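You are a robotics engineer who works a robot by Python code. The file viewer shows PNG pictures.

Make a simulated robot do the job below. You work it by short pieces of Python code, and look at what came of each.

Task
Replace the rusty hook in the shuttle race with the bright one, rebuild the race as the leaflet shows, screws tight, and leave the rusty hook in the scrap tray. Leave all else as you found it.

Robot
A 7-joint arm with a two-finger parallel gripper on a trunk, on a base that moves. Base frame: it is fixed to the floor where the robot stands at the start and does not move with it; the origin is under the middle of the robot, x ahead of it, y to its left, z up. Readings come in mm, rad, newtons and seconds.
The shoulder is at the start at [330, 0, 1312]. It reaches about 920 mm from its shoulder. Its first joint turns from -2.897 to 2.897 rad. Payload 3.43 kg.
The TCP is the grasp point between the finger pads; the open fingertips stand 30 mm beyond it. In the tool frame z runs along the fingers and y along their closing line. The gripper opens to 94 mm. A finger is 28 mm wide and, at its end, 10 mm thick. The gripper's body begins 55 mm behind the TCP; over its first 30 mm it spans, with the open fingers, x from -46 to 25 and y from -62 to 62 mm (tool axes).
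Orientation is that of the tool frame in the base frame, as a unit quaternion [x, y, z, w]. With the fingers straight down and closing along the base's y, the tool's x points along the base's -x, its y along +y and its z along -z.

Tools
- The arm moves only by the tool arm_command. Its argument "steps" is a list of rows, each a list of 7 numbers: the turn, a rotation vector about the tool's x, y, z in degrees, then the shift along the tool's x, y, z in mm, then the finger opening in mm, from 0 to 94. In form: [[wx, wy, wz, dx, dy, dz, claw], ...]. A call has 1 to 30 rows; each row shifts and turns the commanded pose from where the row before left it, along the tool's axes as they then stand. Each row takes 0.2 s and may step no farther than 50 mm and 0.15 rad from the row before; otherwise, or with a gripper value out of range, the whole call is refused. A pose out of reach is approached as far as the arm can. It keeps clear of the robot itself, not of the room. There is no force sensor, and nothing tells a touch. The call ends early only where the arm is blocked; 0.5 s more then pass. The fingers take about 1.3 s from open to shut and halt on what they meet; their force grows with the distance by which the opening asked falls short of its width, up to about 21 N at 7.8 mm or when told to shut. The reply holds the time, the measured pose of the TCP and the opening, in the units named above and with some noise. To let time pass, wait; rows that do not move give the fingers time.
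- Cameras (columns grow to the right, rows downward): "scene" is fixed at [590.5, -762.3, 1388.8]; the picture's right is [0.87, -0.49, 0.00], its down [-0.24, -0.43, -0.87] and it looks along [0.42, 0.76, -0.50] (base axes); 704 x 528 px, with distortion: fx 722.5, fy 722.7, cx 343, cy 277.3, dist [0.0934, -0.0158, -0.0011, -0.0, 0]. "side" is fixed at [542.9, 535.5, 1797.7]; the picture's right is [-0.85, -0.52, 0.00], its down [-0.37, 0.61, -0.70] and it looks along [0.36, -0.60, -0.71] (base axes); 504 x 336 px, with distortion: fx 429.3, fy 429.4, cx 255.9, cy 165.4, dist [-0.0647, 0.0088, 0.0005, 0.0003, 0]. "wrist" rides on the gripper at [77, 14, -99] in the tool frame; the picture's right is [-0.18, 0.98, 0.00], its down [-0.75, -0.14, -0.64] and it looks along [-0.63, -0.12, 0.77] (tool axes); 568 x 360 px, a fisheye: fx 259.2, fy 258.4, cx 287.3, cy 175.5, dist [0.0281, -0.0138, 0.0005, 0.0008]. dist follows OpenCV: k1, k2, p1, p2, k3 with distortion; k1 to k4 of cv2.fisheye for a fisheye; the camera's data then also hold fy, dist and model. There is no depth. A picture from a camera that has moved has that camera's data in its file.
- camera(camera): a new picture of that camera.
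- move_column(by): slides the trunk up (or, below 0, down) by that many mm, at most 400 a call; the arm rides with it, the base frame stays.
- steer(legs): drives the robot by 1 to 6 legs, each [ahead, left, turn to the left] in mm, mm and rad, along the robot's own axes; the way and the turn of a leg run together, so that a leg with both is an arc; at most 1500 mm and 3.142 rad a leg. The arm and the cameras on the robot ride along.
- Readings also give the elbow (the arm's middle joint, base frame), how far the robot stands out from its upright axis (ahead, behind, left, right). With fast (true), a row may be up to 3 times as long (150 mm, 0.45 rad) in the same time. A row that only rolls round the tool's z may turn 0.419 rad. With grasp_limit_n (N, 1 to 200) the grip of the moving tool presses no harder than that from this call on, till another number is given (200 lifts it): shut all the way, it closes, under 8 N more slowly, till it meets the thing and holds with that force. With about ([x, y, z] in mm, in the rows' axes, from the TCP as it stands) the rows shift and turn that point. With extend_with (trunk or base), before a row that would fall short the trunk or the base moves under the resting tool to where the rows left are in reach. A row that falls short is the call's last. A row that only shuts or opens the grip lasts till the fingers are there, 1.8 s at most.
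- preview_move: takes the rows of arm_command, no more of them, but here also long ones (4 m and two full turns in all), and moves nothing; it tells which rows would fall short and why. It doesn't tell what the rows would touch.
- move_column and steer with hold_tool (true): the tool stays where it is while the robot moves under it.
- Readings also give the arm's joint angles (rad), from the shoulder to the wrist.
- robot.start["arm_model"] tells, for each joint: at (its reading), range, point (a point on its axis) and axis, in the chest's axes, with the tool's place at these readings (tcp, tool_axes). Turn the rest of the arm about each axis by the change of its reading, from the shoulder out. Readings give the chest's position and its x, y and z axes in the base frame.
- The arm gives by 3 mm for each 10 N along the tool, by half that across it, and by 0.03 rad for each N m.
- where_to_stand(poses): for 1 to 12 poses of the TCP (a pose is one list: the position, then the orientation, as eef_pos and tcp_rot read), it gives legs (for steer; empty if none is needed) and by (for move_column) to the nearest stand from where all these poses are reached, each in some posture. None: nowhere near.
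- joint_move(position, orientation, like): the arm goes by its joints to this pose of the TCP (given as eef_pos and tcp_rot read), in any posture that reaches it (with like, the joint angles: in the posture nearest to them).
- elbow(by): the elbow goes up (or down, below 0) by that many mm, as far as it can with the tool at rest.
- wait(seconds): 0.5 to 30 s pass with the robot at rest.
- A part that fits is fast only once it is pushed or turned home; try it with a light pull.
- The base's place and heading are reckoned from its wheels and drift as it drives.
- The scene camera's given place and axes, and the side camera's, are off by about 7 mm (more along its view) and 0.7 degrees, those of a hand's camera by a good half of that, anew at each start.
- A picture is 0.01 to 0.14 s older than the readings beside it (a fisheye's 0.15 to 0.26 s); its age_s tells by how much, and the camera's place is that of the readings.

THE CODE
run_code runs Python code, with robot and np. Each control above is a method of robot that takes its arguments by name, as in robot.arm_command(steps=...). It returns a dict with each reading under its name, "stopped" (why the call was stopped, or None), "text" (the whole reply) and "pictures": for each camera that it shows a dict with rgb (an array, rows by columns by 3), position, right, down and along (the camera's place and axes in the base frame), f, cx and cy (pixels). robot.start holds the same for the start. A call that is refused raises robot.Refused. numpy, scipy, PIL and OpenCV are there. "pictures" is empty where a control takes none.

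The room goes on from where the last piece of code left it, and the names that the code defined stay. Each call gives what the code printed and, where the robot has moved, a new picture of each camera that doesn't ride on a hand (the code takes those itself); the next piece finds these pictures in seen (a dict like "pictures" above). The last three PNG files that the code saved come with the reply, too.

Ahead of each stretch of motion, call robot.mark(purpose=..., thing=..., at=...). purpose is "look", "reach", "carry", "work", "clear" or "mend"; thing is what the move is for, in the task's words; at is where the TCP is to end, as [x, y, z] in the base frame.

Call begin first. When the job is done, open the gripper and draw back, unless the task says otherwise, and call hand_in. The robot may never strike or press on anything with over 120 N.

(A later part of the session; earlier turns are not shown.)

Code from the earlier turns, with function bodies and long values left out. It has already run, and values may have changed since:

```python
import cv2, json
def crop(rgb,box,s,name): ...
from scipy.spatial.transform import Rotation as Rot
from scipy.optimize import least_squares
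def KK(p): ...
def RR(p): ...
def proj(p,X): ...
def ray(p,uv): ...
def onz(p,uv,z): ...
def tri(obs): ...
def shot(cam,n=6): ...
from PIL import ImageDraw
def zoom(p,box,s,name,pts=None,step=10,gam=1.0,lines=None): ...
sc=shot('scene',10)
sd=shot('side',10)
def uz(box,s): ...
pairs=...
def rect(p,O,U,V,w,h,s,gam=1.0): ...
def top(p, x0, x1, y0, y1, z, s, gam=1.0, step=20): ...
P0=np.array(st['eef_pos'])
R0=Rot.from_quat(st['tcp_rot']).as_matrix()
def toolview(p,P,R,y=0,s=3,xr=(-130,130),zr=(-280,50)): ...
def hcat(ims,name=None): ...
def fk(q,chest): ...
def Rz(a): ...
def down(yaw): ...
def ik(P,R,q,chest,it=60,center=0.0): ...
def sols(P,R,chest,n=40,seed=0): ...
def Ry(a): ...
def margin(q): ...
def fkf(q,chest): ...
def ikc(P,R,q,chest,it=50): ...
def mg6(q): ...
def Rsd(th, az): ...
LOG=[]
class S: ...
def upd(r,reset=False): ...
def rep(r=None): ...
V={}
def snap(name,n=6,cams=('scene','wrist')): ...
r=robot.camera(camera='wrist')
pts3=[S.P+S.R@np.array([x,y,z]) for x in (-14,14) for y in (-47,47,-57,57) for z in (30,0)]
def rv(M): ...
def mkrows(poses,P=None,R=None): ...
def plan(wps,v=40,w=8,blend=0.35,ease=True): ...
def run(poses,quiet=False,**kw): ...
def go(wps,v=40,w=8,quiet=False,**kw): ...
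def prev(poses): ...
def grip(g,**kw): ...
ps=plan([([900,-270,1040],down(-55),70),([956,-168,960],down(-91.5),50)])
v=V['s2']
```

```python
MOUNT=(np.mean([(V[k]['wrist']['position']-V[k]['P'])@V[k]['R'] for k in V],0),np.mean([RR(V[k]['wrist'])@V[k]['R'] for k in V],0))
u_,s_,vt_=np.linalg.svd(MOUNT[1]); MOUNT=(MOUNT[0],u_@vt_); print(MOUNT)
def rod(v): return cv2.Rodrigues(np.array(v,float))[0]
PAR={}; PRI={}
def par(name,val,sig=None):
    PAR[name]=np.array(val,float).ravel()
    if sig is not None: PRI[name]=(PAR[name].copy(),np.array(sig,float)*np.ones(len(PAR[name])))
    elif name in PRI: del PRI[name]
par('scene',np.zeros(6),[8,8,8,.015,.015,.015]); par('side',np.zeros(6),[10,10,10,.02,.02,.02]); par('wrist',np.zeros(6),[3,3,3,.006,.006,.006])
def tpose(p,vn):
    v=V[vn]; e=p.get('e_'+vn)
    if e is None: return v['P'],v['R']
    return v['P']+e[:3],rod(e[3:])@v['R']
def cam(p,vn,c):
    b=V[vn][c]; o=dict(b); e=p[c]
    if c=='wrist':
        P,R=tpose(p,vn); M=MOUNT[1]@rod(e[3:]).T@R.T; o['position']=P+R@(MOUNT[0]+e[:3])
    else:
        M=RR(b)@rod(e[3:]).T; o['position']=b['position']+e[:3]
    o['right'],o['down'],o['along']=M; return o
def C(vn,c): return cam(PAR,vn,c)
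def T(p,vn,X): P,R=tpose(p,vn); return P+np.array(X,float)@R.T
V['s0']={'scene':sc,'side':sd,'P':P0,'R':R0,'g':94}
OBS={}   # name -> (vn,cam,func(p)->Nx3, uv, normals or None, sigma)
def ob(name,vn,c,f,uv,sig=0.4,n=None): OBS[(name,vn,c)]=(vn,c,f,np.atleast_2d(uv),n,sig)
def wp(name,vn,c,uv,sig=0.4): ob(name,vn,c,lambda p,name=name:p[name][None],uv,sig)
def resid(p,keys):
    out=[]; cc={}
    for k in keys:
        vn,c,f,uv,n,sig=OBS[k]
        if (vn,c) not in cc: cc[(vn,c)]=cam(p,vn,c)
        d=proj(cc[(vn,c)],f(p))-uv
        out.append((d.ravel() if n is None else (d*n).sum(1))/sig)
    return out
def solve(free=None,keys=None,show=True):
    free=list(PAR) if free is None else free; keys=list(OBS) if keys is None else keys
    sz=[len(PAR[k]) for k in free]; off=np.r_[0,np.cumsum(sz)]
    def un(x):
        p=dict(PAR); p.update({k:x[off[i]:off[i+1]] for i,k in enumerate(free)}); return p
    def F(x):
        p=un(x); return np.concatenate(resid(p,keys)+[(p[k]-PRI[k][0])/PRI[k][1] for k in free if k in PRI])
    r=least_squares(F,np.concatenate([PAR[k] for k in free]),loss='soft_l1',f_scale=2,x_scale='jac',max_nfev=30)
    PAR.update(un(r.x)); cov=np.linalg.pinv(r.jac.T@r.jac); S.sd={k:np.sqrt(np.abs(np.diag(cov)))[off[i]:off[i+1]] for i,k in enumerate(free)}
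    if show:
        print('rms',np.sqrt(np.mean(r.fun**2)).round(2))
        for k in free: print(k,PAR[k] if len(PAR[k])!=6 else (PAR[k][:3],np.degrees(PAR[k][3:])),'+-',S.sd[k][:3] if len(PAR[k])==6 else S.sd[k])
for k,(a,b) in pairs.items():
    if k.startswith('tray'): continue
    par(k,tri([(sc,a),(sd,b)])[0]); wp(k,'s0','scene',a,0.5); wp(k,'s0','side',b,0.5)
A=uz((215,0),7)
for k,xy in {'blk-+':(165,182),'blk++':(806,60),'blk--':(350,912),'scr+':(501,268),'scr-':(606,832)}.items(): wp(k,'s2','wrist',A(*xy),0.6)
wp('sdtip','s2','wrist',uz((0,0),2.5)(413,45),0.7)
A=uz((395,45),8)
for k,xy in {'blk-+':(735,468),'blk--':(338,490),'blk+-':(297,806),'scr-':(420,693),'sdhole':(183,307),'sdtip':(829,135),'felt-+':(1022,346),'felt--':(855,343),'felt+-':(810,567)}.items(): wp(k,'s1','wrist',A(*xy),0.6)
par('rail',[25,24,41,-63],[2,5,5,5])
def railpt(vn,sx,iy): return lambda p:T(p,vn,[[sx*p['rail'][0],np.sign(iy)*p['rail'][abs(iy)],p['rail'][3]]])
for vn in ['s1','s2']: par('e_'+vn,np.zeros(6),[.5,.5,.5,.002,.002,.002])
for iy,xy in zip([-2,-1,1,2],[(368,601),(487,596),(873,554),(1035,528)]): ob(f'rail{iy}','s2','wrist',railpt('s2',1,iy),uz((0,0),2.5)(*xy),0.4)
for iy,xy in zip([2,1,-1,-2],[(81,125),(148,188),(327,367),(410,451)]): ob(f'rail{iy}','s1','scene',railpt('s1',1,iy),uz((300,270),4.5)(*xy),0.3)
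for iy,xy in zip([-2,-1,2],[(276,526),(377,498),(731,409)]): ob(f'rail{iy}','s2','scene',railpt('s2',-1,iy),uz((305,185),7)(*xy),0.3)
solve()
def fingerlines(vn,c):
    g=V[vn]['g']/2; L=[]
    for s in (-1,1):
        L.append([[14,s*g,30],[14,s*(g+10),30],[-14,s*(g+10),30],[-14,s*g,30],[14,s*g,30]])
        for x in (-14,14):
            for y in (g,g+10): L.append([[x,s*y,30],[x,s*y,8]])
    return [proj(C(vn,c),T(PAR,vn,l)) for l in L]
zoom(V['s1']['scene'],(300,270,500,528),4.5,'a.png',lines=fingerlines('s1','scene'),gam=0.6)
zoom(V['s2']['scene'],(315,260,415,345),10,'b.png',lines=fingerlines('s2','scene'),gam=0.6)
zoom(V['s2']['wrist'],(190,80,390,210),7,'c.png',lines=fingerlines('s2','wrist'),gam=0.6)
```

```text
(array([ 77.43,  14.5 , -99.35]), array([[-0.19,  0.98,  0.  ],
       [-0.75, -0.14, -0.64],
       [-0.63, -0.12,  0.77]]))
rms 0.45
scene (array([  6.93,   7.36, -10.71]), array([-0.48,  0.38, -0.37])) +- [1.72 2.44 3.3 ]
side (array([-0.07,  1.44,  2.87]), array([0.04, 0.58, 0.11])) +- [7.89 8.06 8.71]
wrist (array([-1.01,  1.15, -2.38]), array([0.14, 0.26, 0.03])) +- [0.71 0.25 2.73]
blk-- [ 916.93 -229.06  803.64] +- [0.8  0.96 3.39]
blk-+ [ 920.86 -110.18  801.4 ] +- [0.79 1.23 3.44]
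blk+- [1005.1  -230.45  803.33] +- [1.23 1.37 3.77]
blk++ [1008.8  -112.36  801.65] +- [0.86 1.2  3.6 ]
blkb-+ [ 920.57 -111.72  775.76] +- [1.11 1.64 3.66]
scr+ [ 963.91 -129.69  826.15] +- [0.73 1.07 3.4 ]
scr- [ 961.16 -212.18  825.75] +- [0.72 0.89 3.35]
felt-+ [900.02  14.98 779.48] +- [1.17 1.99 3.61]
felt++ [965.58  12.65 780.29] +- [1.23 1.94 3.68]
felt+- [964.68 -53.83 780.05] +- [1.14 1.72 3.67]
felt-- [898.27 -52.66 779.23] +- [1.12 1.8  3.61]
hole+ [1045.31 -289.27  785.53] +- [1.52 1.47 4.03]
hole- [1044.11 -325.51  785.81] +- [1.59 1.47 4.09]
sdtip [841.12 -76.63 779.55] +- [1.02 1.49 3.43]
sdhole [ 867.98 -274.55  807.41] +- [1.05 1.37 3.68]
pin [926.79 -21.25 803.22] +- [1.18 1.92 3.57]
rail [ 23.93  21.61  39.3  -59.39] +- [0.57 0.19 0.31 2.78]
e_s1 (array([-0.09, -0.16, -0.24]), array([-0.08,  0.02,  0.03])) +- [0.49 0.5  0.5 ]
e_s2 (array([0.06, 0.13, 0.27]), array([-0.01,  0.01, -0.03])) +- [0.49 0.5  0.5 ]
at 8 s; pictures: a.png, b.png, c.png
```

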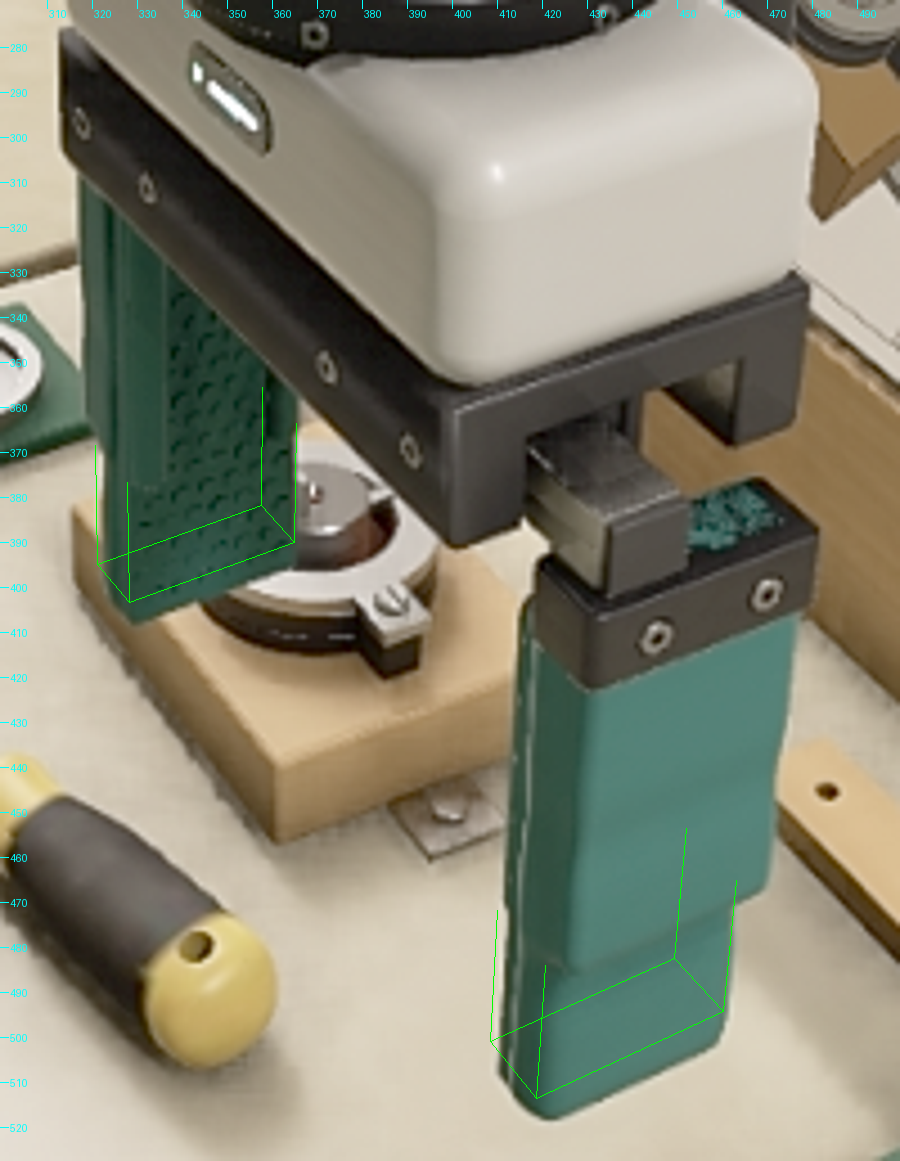

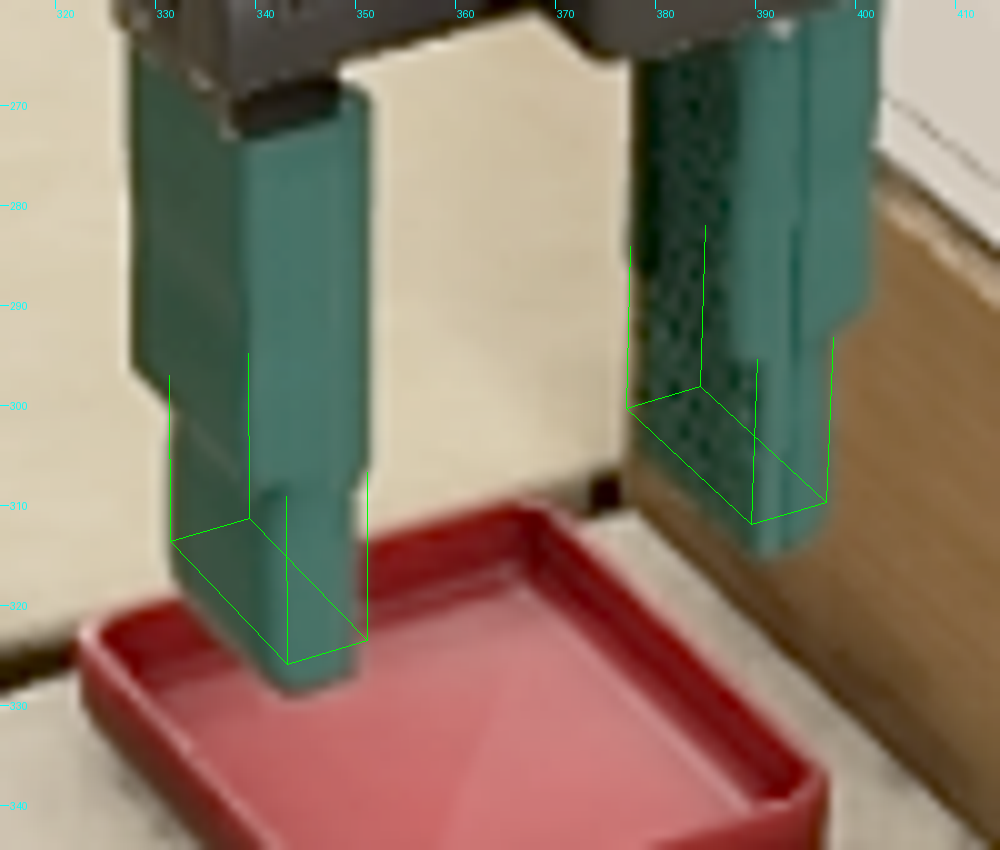

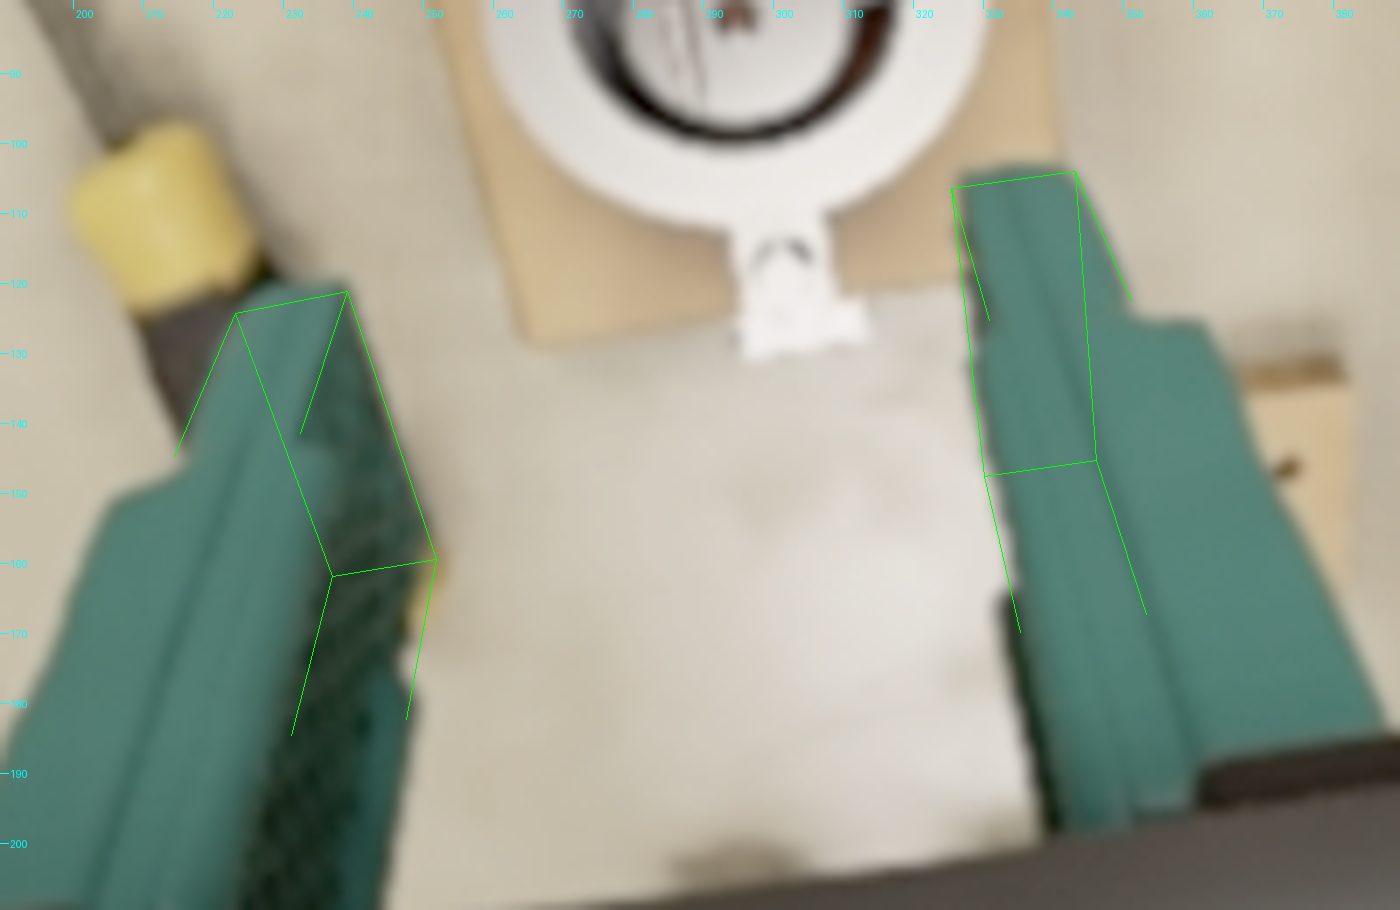

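```python
from scipy.ndimage import map_coordinates, gaussian_filter1d
def edge(name,vn,c,f,rad=2.5,sig=0.5,pol=0,thr=6,keep=None,gam=1.0):
    cm=C(vn,c); uv=proj(cm,f(PAR)); t=np.gradient(uv,axis=0); t/=np.linalg.norm(t,axis=1,keepdims=True); n=np.c_[t[:,1],-t[:,0]]
    s=np.arange(-rad-1,rad+1.01,0.1); img=255*(V[vn][c]['rgb']/255.)**gam; pr=0
    for o in (-0.7,0,0.7):
        X=uv[:,None,:]+s[None,:,None]*n[:,None,:]+o*t[:,None,:]
        pr=pr+np.stack([map_coordinates(img[...,k],[X[...,1],X[...,0]],order=1,mode='nearest') for k in range(3)],-1)/3
    g=gaussian_filter1d(pr,6,axis=1,order=1,mode='nearest')*10
    m=np.linalg.norm(g,axis=2)/1.73 if pol==0 else pol*g.mean(2)
    m[:,np.abs(s)>rad]=-1; i=m.argmax(1); ok=(m.max(1)>thr)&(np.abs(s[i])<rad-0.11)
    ok&=(uv[:,0]>2)&(uv[:,1]>2)&(uv[:,0]<img.shape[1]-3)&(uv[:,1]<img.shape[0]-3)
    if keep is not None: ok&=keep
    if ok.sum()==0: OBS.pop((name,vn,c),None); return
    ob(name,vn,c,lambda p,f=f,ok=ok:f(p)[ok],(uv+s[i][:,None]*n)[ok],sig,n[ok])
def seg(a,b,n=6): a=np.array(a,float); b=np.array(b,float); return a+(b-a)*np.linspace(0,1,n)[:,None]
def arc(c,r,a0,a1,n=20): a=np.radians(np.linspace(a0,a1,n)); return np.array(c,float)+r*np.c_[np.cos(a),np.sin(a),0*a]
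def showobs(vn,c,box,s,name,gam=0.7,extra=None):
    im=zoom(V[vn][c],box,s,None,gam=gam,lines=extra); d=ImageDraw.Draw(im); cm=C(vn,c)
    for k,(v_,c_,f,uv,n,sig) in OBS.items():
        if v_==vn and c_==c:
            for col,U in (((255,0,0),uv),((0,255,0),proj(cm,f(PAR)))):
                for u,v in U: x,y=(u+.5-box[0])*s,(v+.5-box[1])*s; d.ellipse([x-1.5,y-1.5,x+1.5,y+1.5],fill=col)
    if name: im.save(name)
    return im
par('fin',[13.6,13.0,9.3],[.5,.6,.7])  # half width at pad corner, at outer corner, thickness (rounded)
def fline(vn,s,kind,sx=1):
    def f(p):
        g=V[vn]['g']/2; a,b,t=p['fin']
        L={'bi':seg([9,s*g,30],[-9,s*g,30]),'bo':seg([9,s*(g+t),29.6],[-9,s*(g+t),29.6]),'vi':seg([sx*a,s*g,14],[sx*a,s*g,26]),'vo':seg([sx*b,s*(g+t),15],[sx*b,s*(g+t),25]),'be':seg([sx*a,s*(g+1.5),29.7],[sx*a,s*(g+6),29.7],3)}[kind]
        return T(p,vn,L)
    return f
def lineob(name,vn,c,f,uvs,sig=0.4):
    uv=proj(C(vn,c),f(PAR)); t=uv[-1]-uv[0]; t/=np.linalg.norm(t); n=np.array([[t[1],-t[0]]]*len(uvs)); idx=[int(np.argmin(np.abs((uv-u)@t))) for u in uvs]
    ob(name,vn,c,lambda p:f(p)[idx],np.array(uvs),sig,n)
A=uz((300,270),4.5); lineob('f+bi','s1','scene',fline('s1',1,'bi'),[A(160,615),A(270,576)]); lineob('f-bo','s1','scene',fline('s1',-1,'bo'),[A(580,1110),A(690,1060)])
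A=uz((315,260),10); lineob('f-bo','s2','scene',fline('s2',-1,'bo'),[A(200,615),A(265,678)])
solve(show=False)
def fingers_all():
    for vn,c,L in [('s1','scene',[(1,'bi',1),(-1,'bo',1),(1,'vo',1),(-1,'vo',-1),(-1,'vi',1)]),('s2','scene',[(-1,'bo',1),(-1,'vo',1),(-1,'vi',-1),(1,'bi',1),(1,'vo',-1),(-1,'be',-1),(1,'be',-1)]),('s2','wrist',[(-1,'bi',1),(1,'bi',1),(-1,'be',1),(1,'be',1),(1,'vo',1),(-1,'vo',1)]),('s1','wrist',[(-1,'bi',1),(1,'bi',1),(-1,'be',1),(1,'be',1),(1,'vo',1),(-1,'vo',1)])]:
        for s,k,sx in L: edge(f'f{"+" if s>0 else "-"}{k}',vn,c,fline(vn,s,k,sx),2.0,0.6)
fingers_all(); solve(show=False)
# race model: centre x,y, ring top z, yaw ; dims: Rout,Rin,ear half width, ear end, screw dist, head height
c=(PAR['scr+']+PAR['scr-'])/2
par('race',[c[0],c[1],c[2]-3,np.radians(-1.8)]); par('rdim',[34,22.5,7,49,41,3.0],[2,2,1,2,2,1]); par('blk',[44.5,60,-20,-45],[2,2,3,3])
def RC(p,X): r=p['race']; return np.array(X,float)@rod([0,0,r[3]]).T+r[:3]
for k in list(OBS):
    if k[0] in('scr+','scr-'):
        s=1 if k[0]=='scr+' else -1; o=OBS[k]; OBS[k]=(o[0],o[1],lambda p,s=s:RC(p,[[0,s*p['rdim'][4],p['rdim'][5]]]),*o[3:])
del PAR['scr+'],PAR['scr-']
solve(show=False)
def ringedges(vn,c,outer,inner,ears=(),rad=2):
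    for i,(a,b) in enumerate(outer): edge(f'ro{i}',vn,c,lambda p,a=a,b=b:RC(p,arc([0,0,0],p['rdim'][0],a,b,int(abs(b-a)/8)+2)),rad,0.5)
    for i,(a,b) in enumerate(inner): edge(f'ri{i}',vn,c,lambda p,a=a,b=b:RC(p,arc([0,0,0],p['rdim'][1],a,b,int(abs(b-a)/10)+2)),rad,0.5)
    for s,sx in ears:
        if sx: edge(f'ear{s}{sx}',vn,c,lambda p,s=s,sx=sx:RC(p,seg([sx*p['rdim'][2],s*37,0],[sx*p['rdim'][2],s*46,0],4)),rad,0.5)
        else: edge(f'ear{s}{sx}',vn,c,lambda p,s=s:RC(p,seg([-4,s*p['rdim'][3],0],[4,s*p['rdim'][3],0],4)),rad,0.5)
for it in range(2):
    ringedges('s2','wrist',[(-72,72),(108,252)],[(15,345)],[(1,1),(1,-1),(1,0),(-1,1),(-1,-1)])
    ringedges('s0','scene',[(-60,70),(108,150)],[(105,345)],[])
    solve(show=it==1)
showobs('s2','wrist',(205,0,365,175),6,'a.png'); showobs('s0','scene',(305,350,435,465),9,'b.png')
hcat([showobs('s1','scene',(300,350,480,528),4,None),showobs('s2','scene',(315,260,415,345),7,None)],'c.png')
```

```text
rms 0.58
scene (array([  9.53,  11.56, -11.95]), array([-0.34,  0.34, -0.38])) +- [1.09 0.96 1.18]
side (array([ 3.17, -1.27,  1.17]), array([-0.02,  0.53, -0.01])) +- [7.79 7.83 8.48]
wrist (array([-1.76,  0.79, -5.12]), array([-0.03,  0.39,  0.04])) +- [0.37 0.13 0.31]
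blk-- [ 917.13 -228.35  808.93] +- [0.72 0.79 1.  ]
blk-+ [ 921.13 -110.52  807.02] +- [0.74 0.85 1.1 ]
blk+- [1004.3  -230.16  809.14] +- [1.18 1.25 1.57]
blk++ [1008.16 -112.79  807.52] +- [0.82 0.85 1.25]
blkb-+ [ 920.85 -111.92  781.66] +- [1.04 1.39 1.5 ]
felt-+ [900.6   14.07 785.32] +- [1.07 1.6  1.53]
felt++ [965.67  11.65 786.23] +- [1.18 1.59 1.57]
felt+- [964.64 -54.45 785.93] +- [1.1  1.44 1.5 ]
felt-- [898.78 -53.2  785.02] +- [1.02 1.49 1.51]
hole+ [1044.03 -288.39  791.6 ] +- [1.43 1.39 1.87]
hole- [1042.73 -324.37  791.91] +- [1.48 1.36 1.95]
sdtip [842.12 -77.07 785.21] +- [0.81 1.01 1.15]
sdhole [ 868.28 -274.01  813.17] +- [0.94 1.23 1.59]
pin [927.16 -22.01 808.86] +- [1.12 1.59 1.52]
rail [ 24.01  21.3   38.75 -62.62] +- [0.23 0.1  0.13 0.24]
e_s1 (array([ 0.37,  0.15, -0.41]), array([-0.06, -0.09,  0.01])) +- [0.49 0.47 0.51]
e_s2 (array([-0.42, -0.19,  0.45]), array([-0.07,  0.1 , -0.08])) +- [0.5  0.48 0.52]
fin [13.72 12.78 10.25] +- [0.14 0.17 0.17]
race [ 962.5  -170.82  828.74   -0.03] +- [0.58 0.59 0.76 0.  ]
rdim (array([33.82, 22.15,  6.82]), array([2816.74, 2342.87,  144.26])) +- [0.1  0.08 0.12]
blk [ 44.5  60.  -20.  -45. ] +- [2. 2. 3. 3.]
at 8 s; pictures: a.png, b.png, c.png
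```

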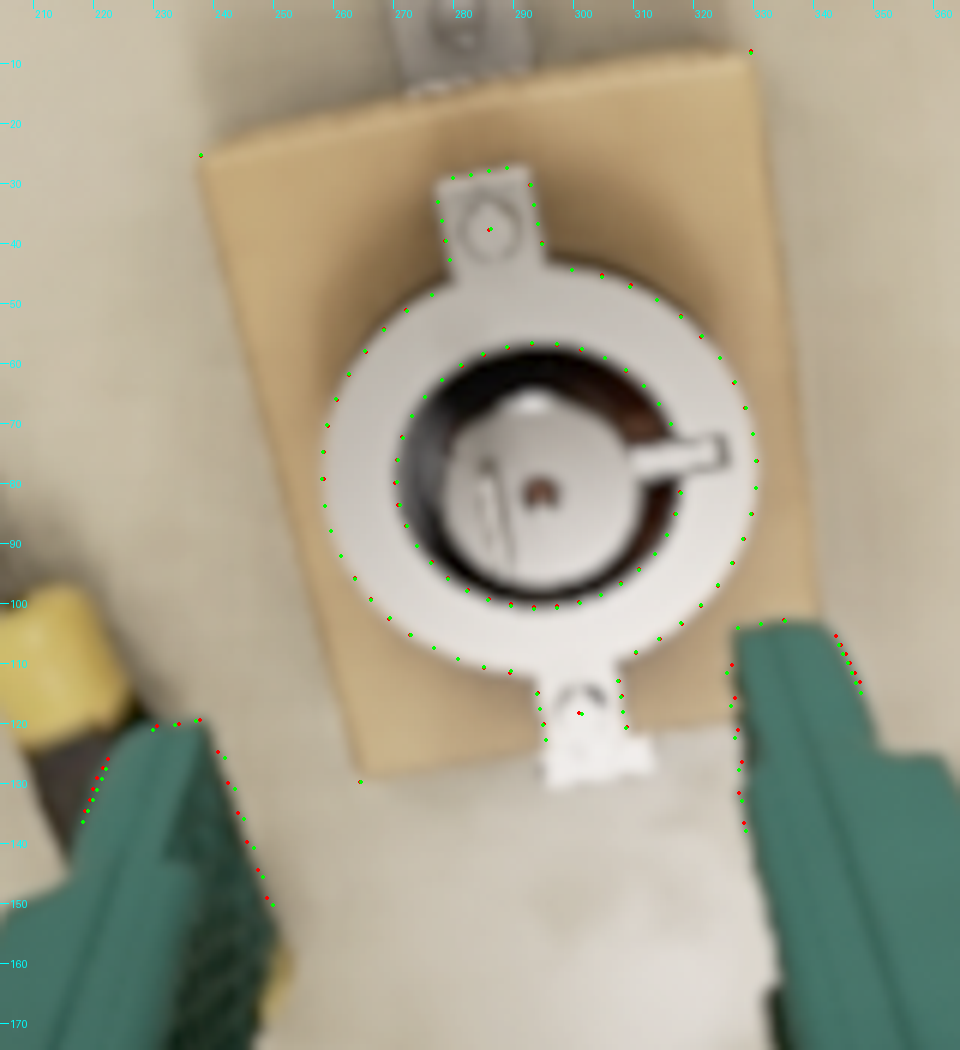

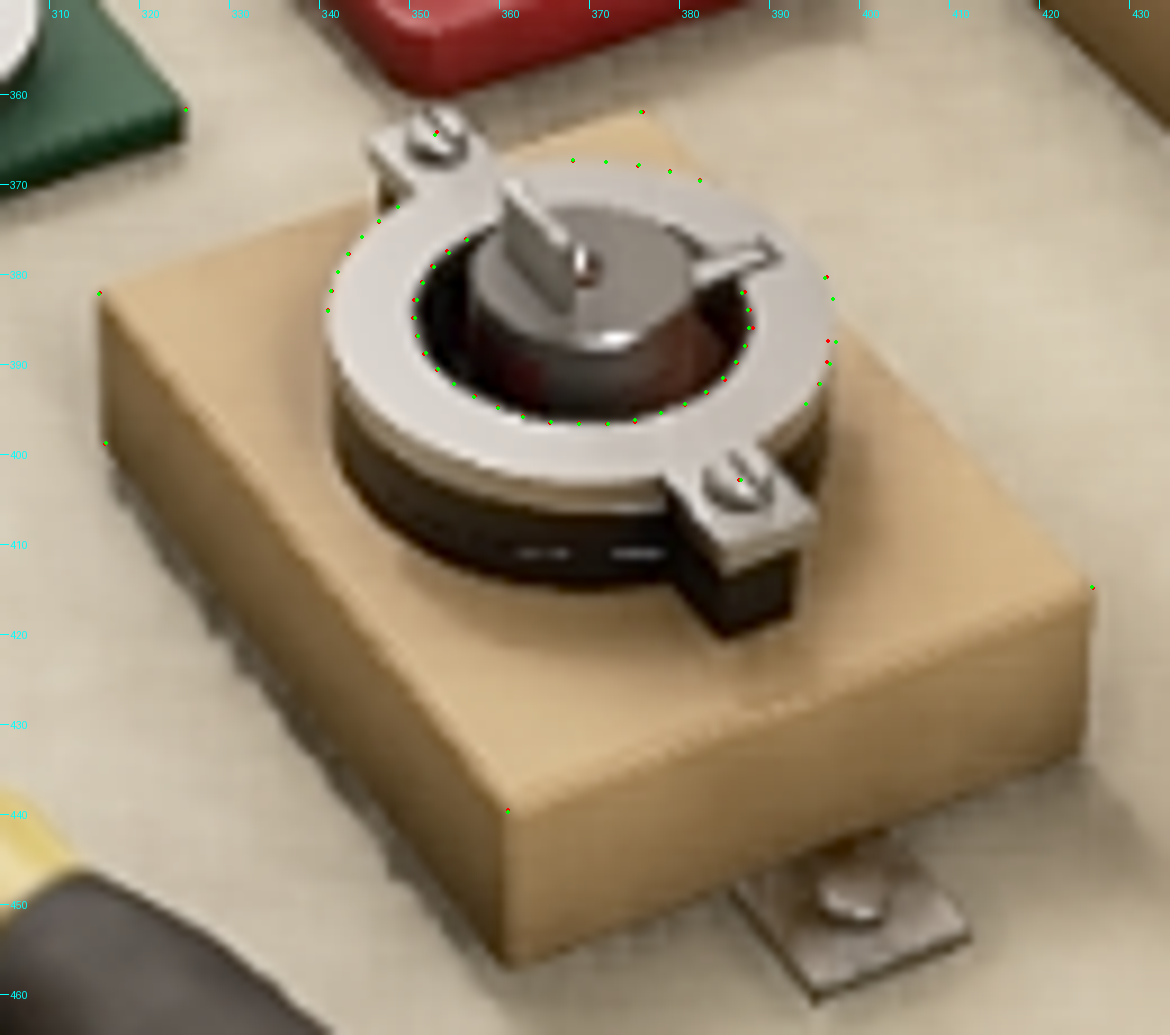

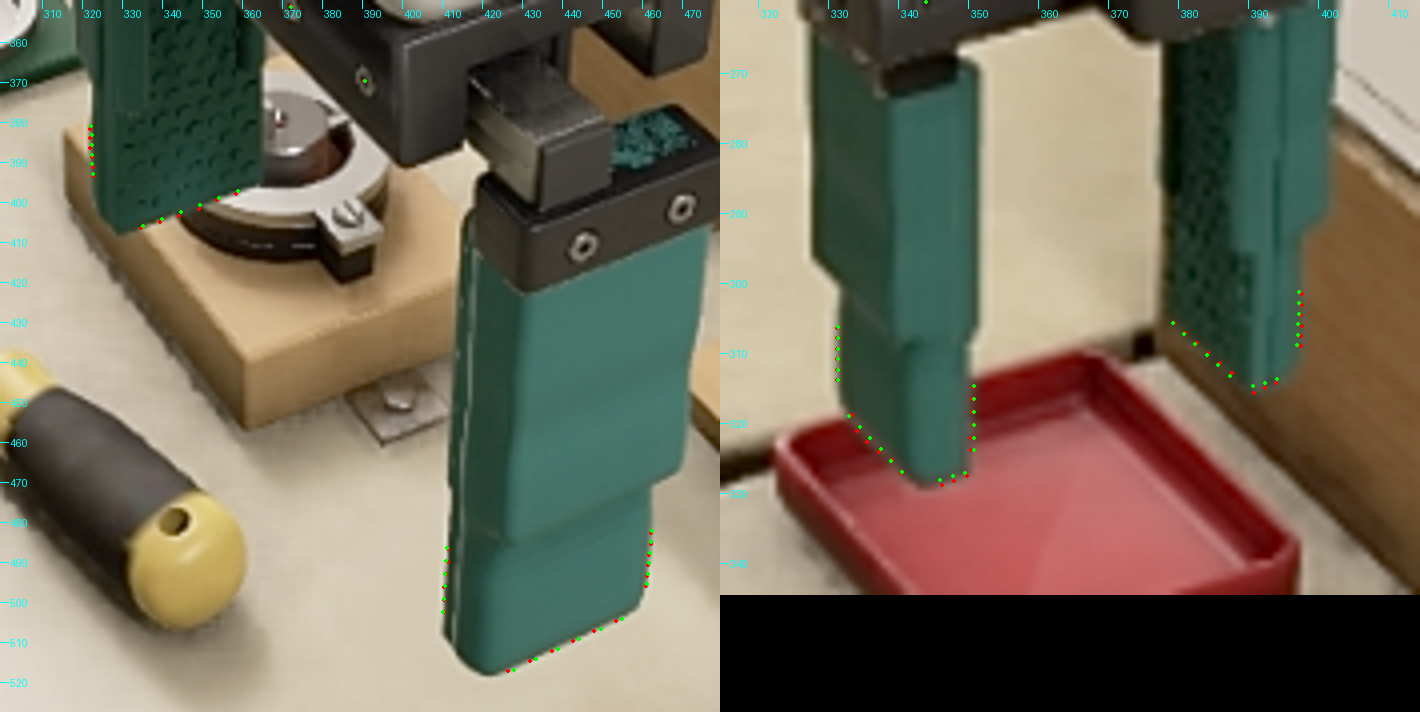

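```python
a=C('s0','scene'); b=C('s2','wrist'); A=uz((305,350),9); B=uz((205,0),6)
print(PAR['rdim'],PAR['race'])
for k,(x,y) in {'pin':(A(585,266),B(540,493)),'latch+':(A(511,183),B(488,476)),'latch-':(A(575,247),B(503,570)),'fingerend':(A(765,252),B(714,452))}.items(): print(k,*tri([(a,x),(b,y)]))
par('case',[962.5,-170.8,834,14.5])
for it in range(2):
    edge('case','s2','wrist',lambda p:arc(p['case'][:3],p['case'][3],-130,-20,12),2); edge('case2','s2','wrist',lambda p:arc(p['case'][:3],p['case'][3],20,60,5),2)
    edge('case','s0','scene',lambda p:arc(p['case'][:3],p['case'][3],20,100,8),2);  edge('case2','s0','scene',lambda p:arc(p['case'][:3],p['case'][3],-80,-20,6),2)
    solve(['case'])
print(onz(a,A(572,312),PAR['case'][2]),onz(a,A(505,252),PAR['case'][2]))
showobs('s0','scene',(335,355,405,420),16,'b.png')
```

```text
[33.82 22.15  6.82 49.16 40.89  2.52] [ 962.5  -170.82  828.74   -0.03]
pin [ 962.76 -170.39  836.72] [array([-0.2,  0. ]), array([0.3, 0.1])]
latch+ [ 956.31 -162.44  847.61] [array([ 0., -0.]), array([-0., -0.])]
latch- [ 955.99 -177.72  847.44] [array([-0.7,  0.1]), array([0.9, 0.2])]
fingerend [ 990.31 -171.56  829.07] [array([-0.4,  0.1]), array([0.5, 0.2])]
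rms 0.56
case [ 962.42 -170.91  836.34   14.86] +- [0.28 0.18 0.27 0.2 ]
rms 0.59
case [ 962.57 -171.03  836.26   14.84] +- [0.27 0.17 0.26 0.2 ]
[ 956.86 -177.37  836.26] [ 955.64 -162.21  836.26]
at 8 s; pictures: b.png
```

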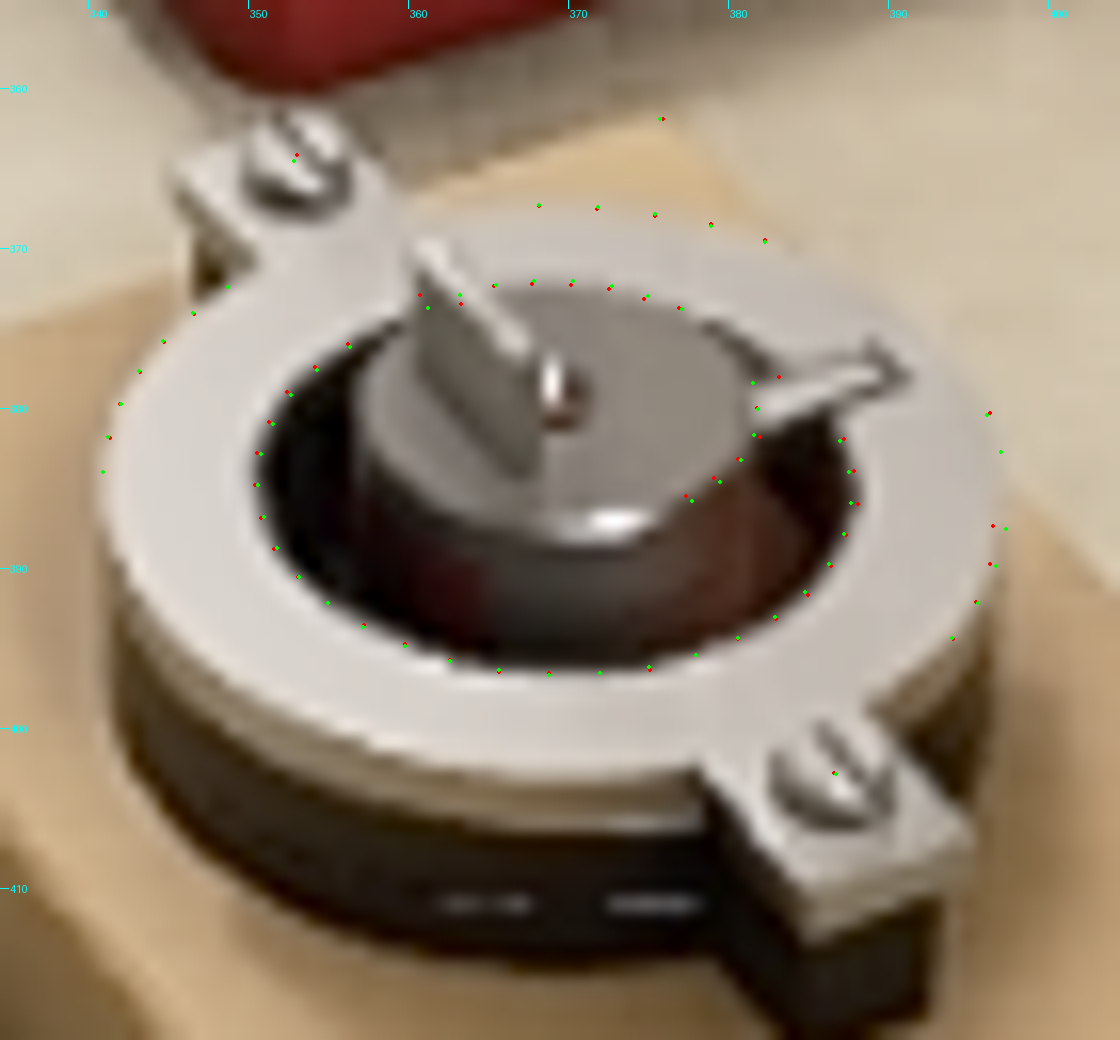

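```python
for i in range(8):
    p=robot.camera(camera='wrist')['pictures']['wrist']; print(p['position'],np.round(p['right'],4).tolist(),np.round(p['along'],4).tolist(),p['age_s'],p['rgb'][100,300])
print(V['s2']['wrist']['position'], S.Pc+S.Rc@np.array([77,14,-99.]))
p=robot.start['pictures']['wrist'] if 'wrist' in robot.start['pictures'] else None
print((wp_:=p)['position'],(p['position']-P0)@R0)
```

```text
[ 973.1  -90.4 1058. ] [0.9778, -0.2097, -0.0007] [-0.1354, -0.628, -0.7663] 0.207 [107 104 101]
[ 973.1  -90.4 1058. ] [0.9778, -0.2097, -0.0007] [-0.1354, -0.628, -0.7663] 0.207 [106 104 100]
[ 973.1  -90.4 1058. ] [0.9778, -0.2097, -0.0007] [-0.1354, -0.628, -0.7663] 0.207 [108 105 101]
[ 973.1  -90.4 1058. ] [0.9778, -0.2097, -0.0007] [-0.1354, -0.628, -0.7663] 0.207 [89 86 83]
[ 973.1  -90.4 1058. ] [0.9778, -0.2097, -0.0007] [-0.1354, -0.628, -0.7663] 0.207 [115 112 108]
[ 973.1  -90.4 1058. ] [0.9778, -0.2097, -0.0007] [-0.1354, -0.628, -0.7663] 0.207 [111 107 103]
[ 973.1  -90.4 1058. ] [0.9778, -0.2097, -0.0007] [-0.1354, -0.628, -0.7663] 0.207 [99 97 93]
[ 973.1  -90.4 1058. ] [0.9778, -0.2097, -0.0007] [-0.1354, -0.628, -0.7663] 0.207 [113 109 106]
[ 973.1  -90.4 1058. ] [ 972.01  -91.39 1059.  ]
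[ 492.5 -318.7 1126. ] [  77.5    13.8  -100.97]
at 8 s; pictures: none, as the robot has not moved
```

```python
YAW=-1.8
S.Pc=S.Pc+np.array([0.1,-0.1,-1.0])   # my book-keeping of the commanded pose, corrected by the readings
go([([956,-170.6,890],down(-90+YAW),22,30),([956,-170.6,868.8],None,22,12)])
v=snap('s3'); par('e_s3',np.zeros(6),[.5,.5,.5,.002,.002,.002])
def racelines(vn,c):
    d=PAR['rdim']; L=[RC(PAR,arc([0,0,0],d[0],0,360,60)),RC(PAR,arc([0,0,0],d[1],0,360,60))]
    for s in(1,-1): L+= [RC(PAR,[[-d[2],s*33,0],[-d[2],s*d[3],0],[d[2],s*d[3],0],[d[2],s*33,0]]),RC(PAR,arc([0,s*d[4],0.5],4.5,0,360,20))]
    return [proj(C(vn,c),l) for l in L]
zoom(v['wrist'],(200,30,390,210),6.5,'a.png',lines=racelines('s3','wrist'),gam=0.9)
zoom(v['scene'],(325,320,425,425),10,'b.png',lines=fingerlines('s3','scene'),gam=0.7)
```

```text
t 9.8 stopped None P [ 954.8 -170.7  869.2] dP [-1.2 -0.1  0.4] dR [-0.08  0.24  0.18] g 22.4 q [-0.81  1.21  2.05  1.54 -1.18 -1.11  0.67] elb [806.0, 77.1, 1234.5] chest [546.6, -143.0, 1382.4]
at 10 s; pictures: scene, side, a.png, b.png
```

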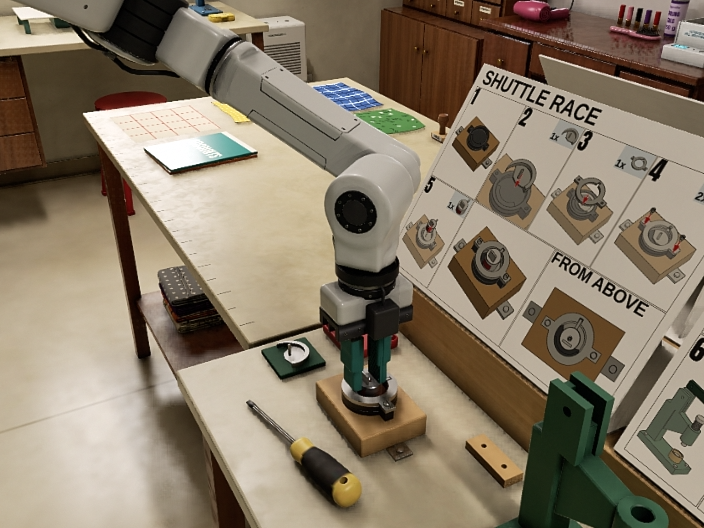

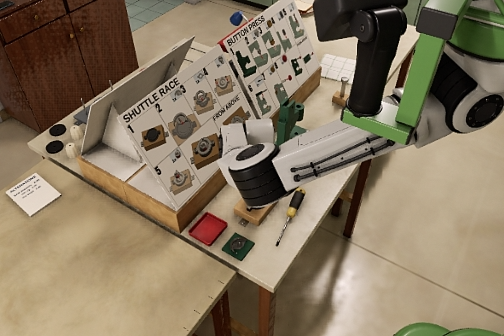

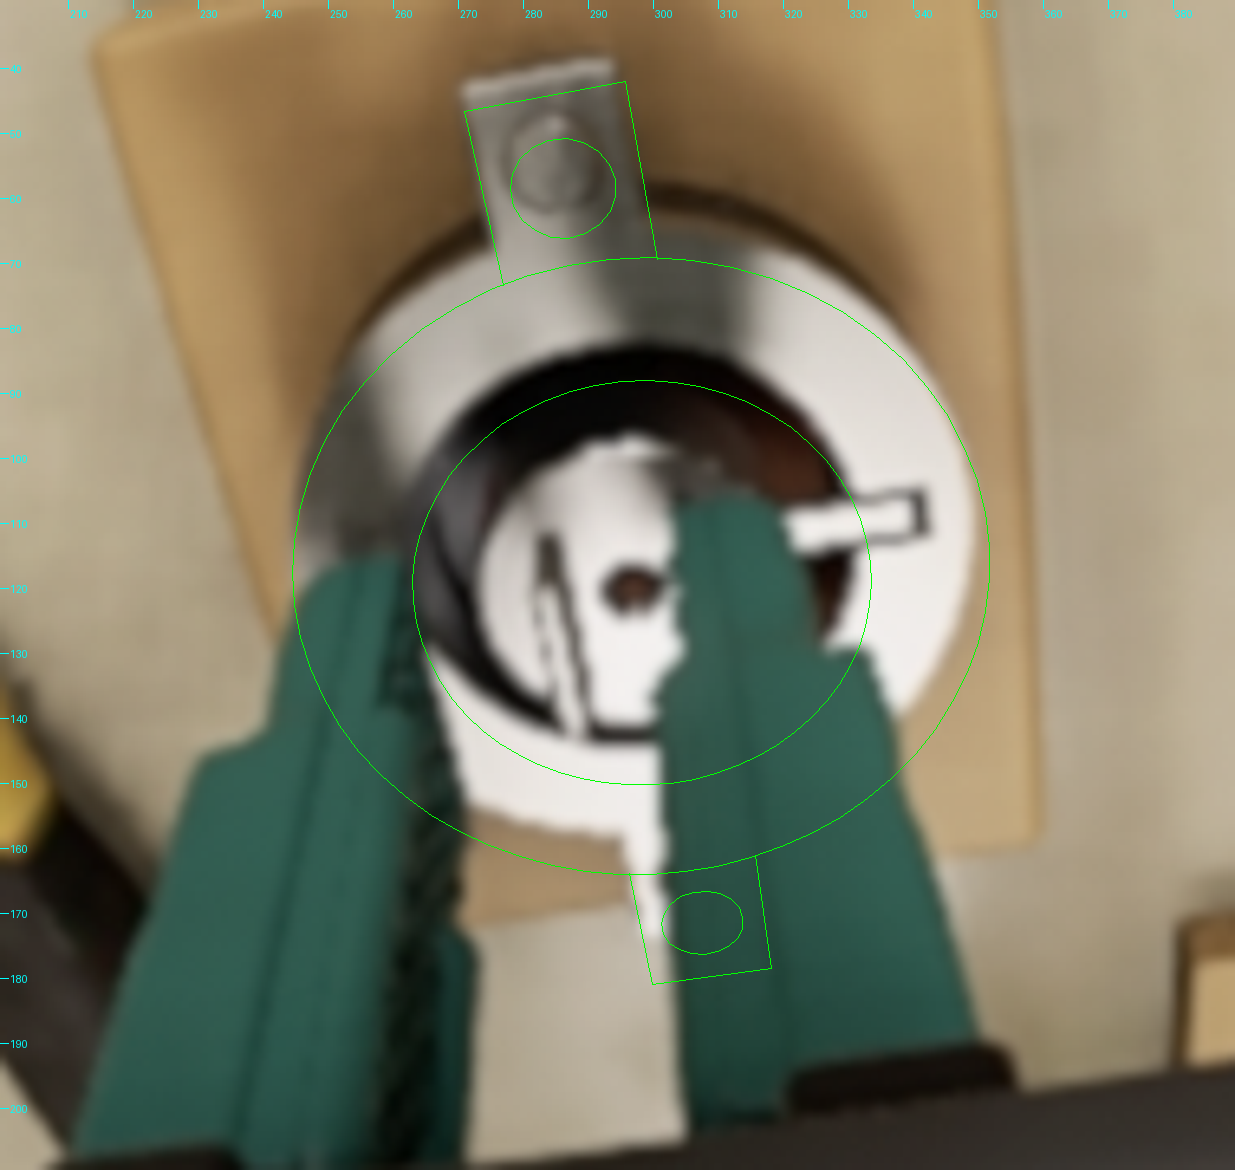

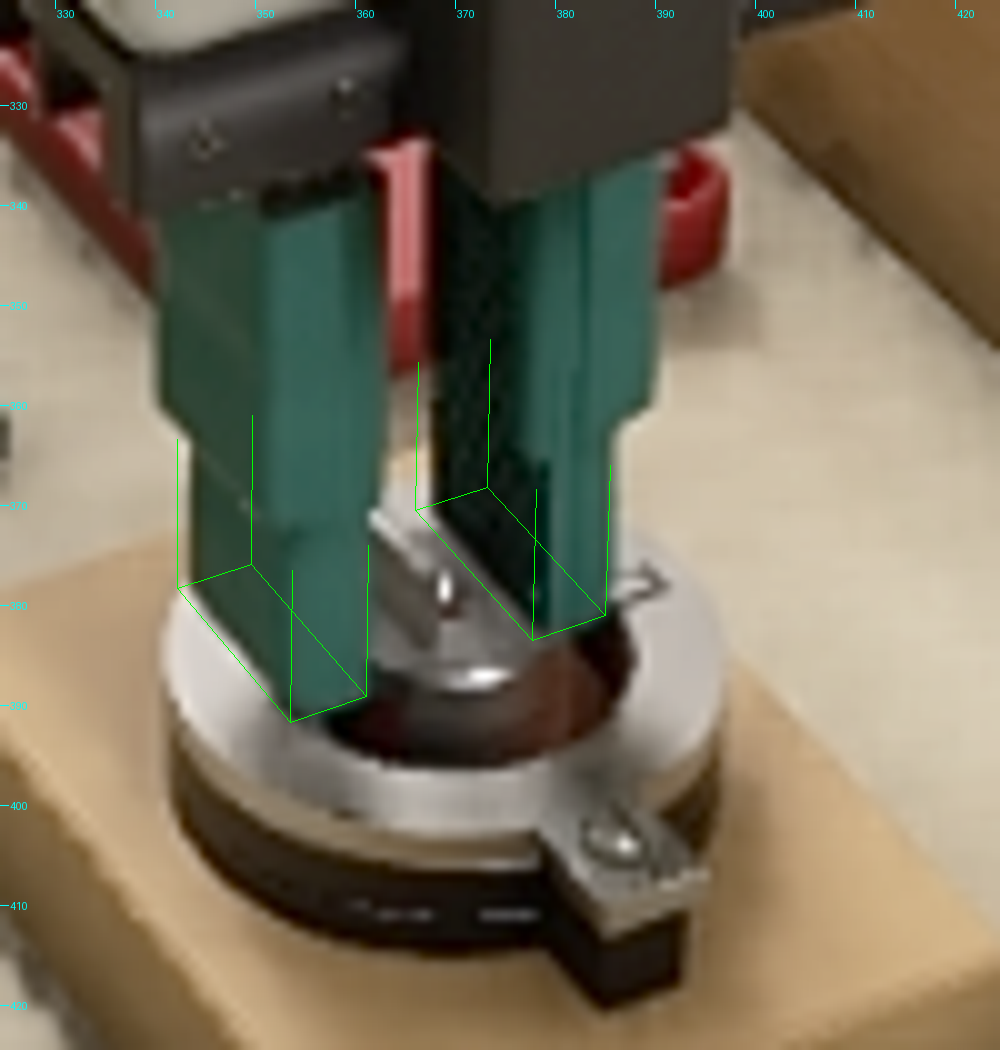

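```python
def settle(t=0.5):
    r=robot.wait(seconds=t); upd(r); LOG.append((S.Pc.copy(),S.Rc.copy(),S.P.copy(),S.R.copy(),S.q.copy(),S.g)); rep()
old=V['s3']; settle()
v=snap('s3'); print(old['wrist']['position'],v['wrist']['position'],v['wrist']['age_s'])
zoom(v['wrist'],(200,30,390,210),6.5,'a.png',lines=racelines('s3','wrist'),gam=0.9)
zoom(v['scene'],(325,320,425,425),10,'b.png',lines=fingerlines('s3','scene'),gam=0.7)
```

```text
t 10.3 stopped None P [ 954.8 -170.7  869.6] dP [-1.2 -0.1  0.8] dR [-0.08  0.08  0.18] g 22.4 q [-0.81  1.21  2.05  1.54 -1.18 -1.11  0.67] elb [806.9, 77.6, 1231.9] chest [546.6, -143.0, 1382.4]
[972.1 -94.9 970.2] [972.  -94.9 970.6] 0.217
at 10 s; pictures: scene, side, a.png, b.png
```

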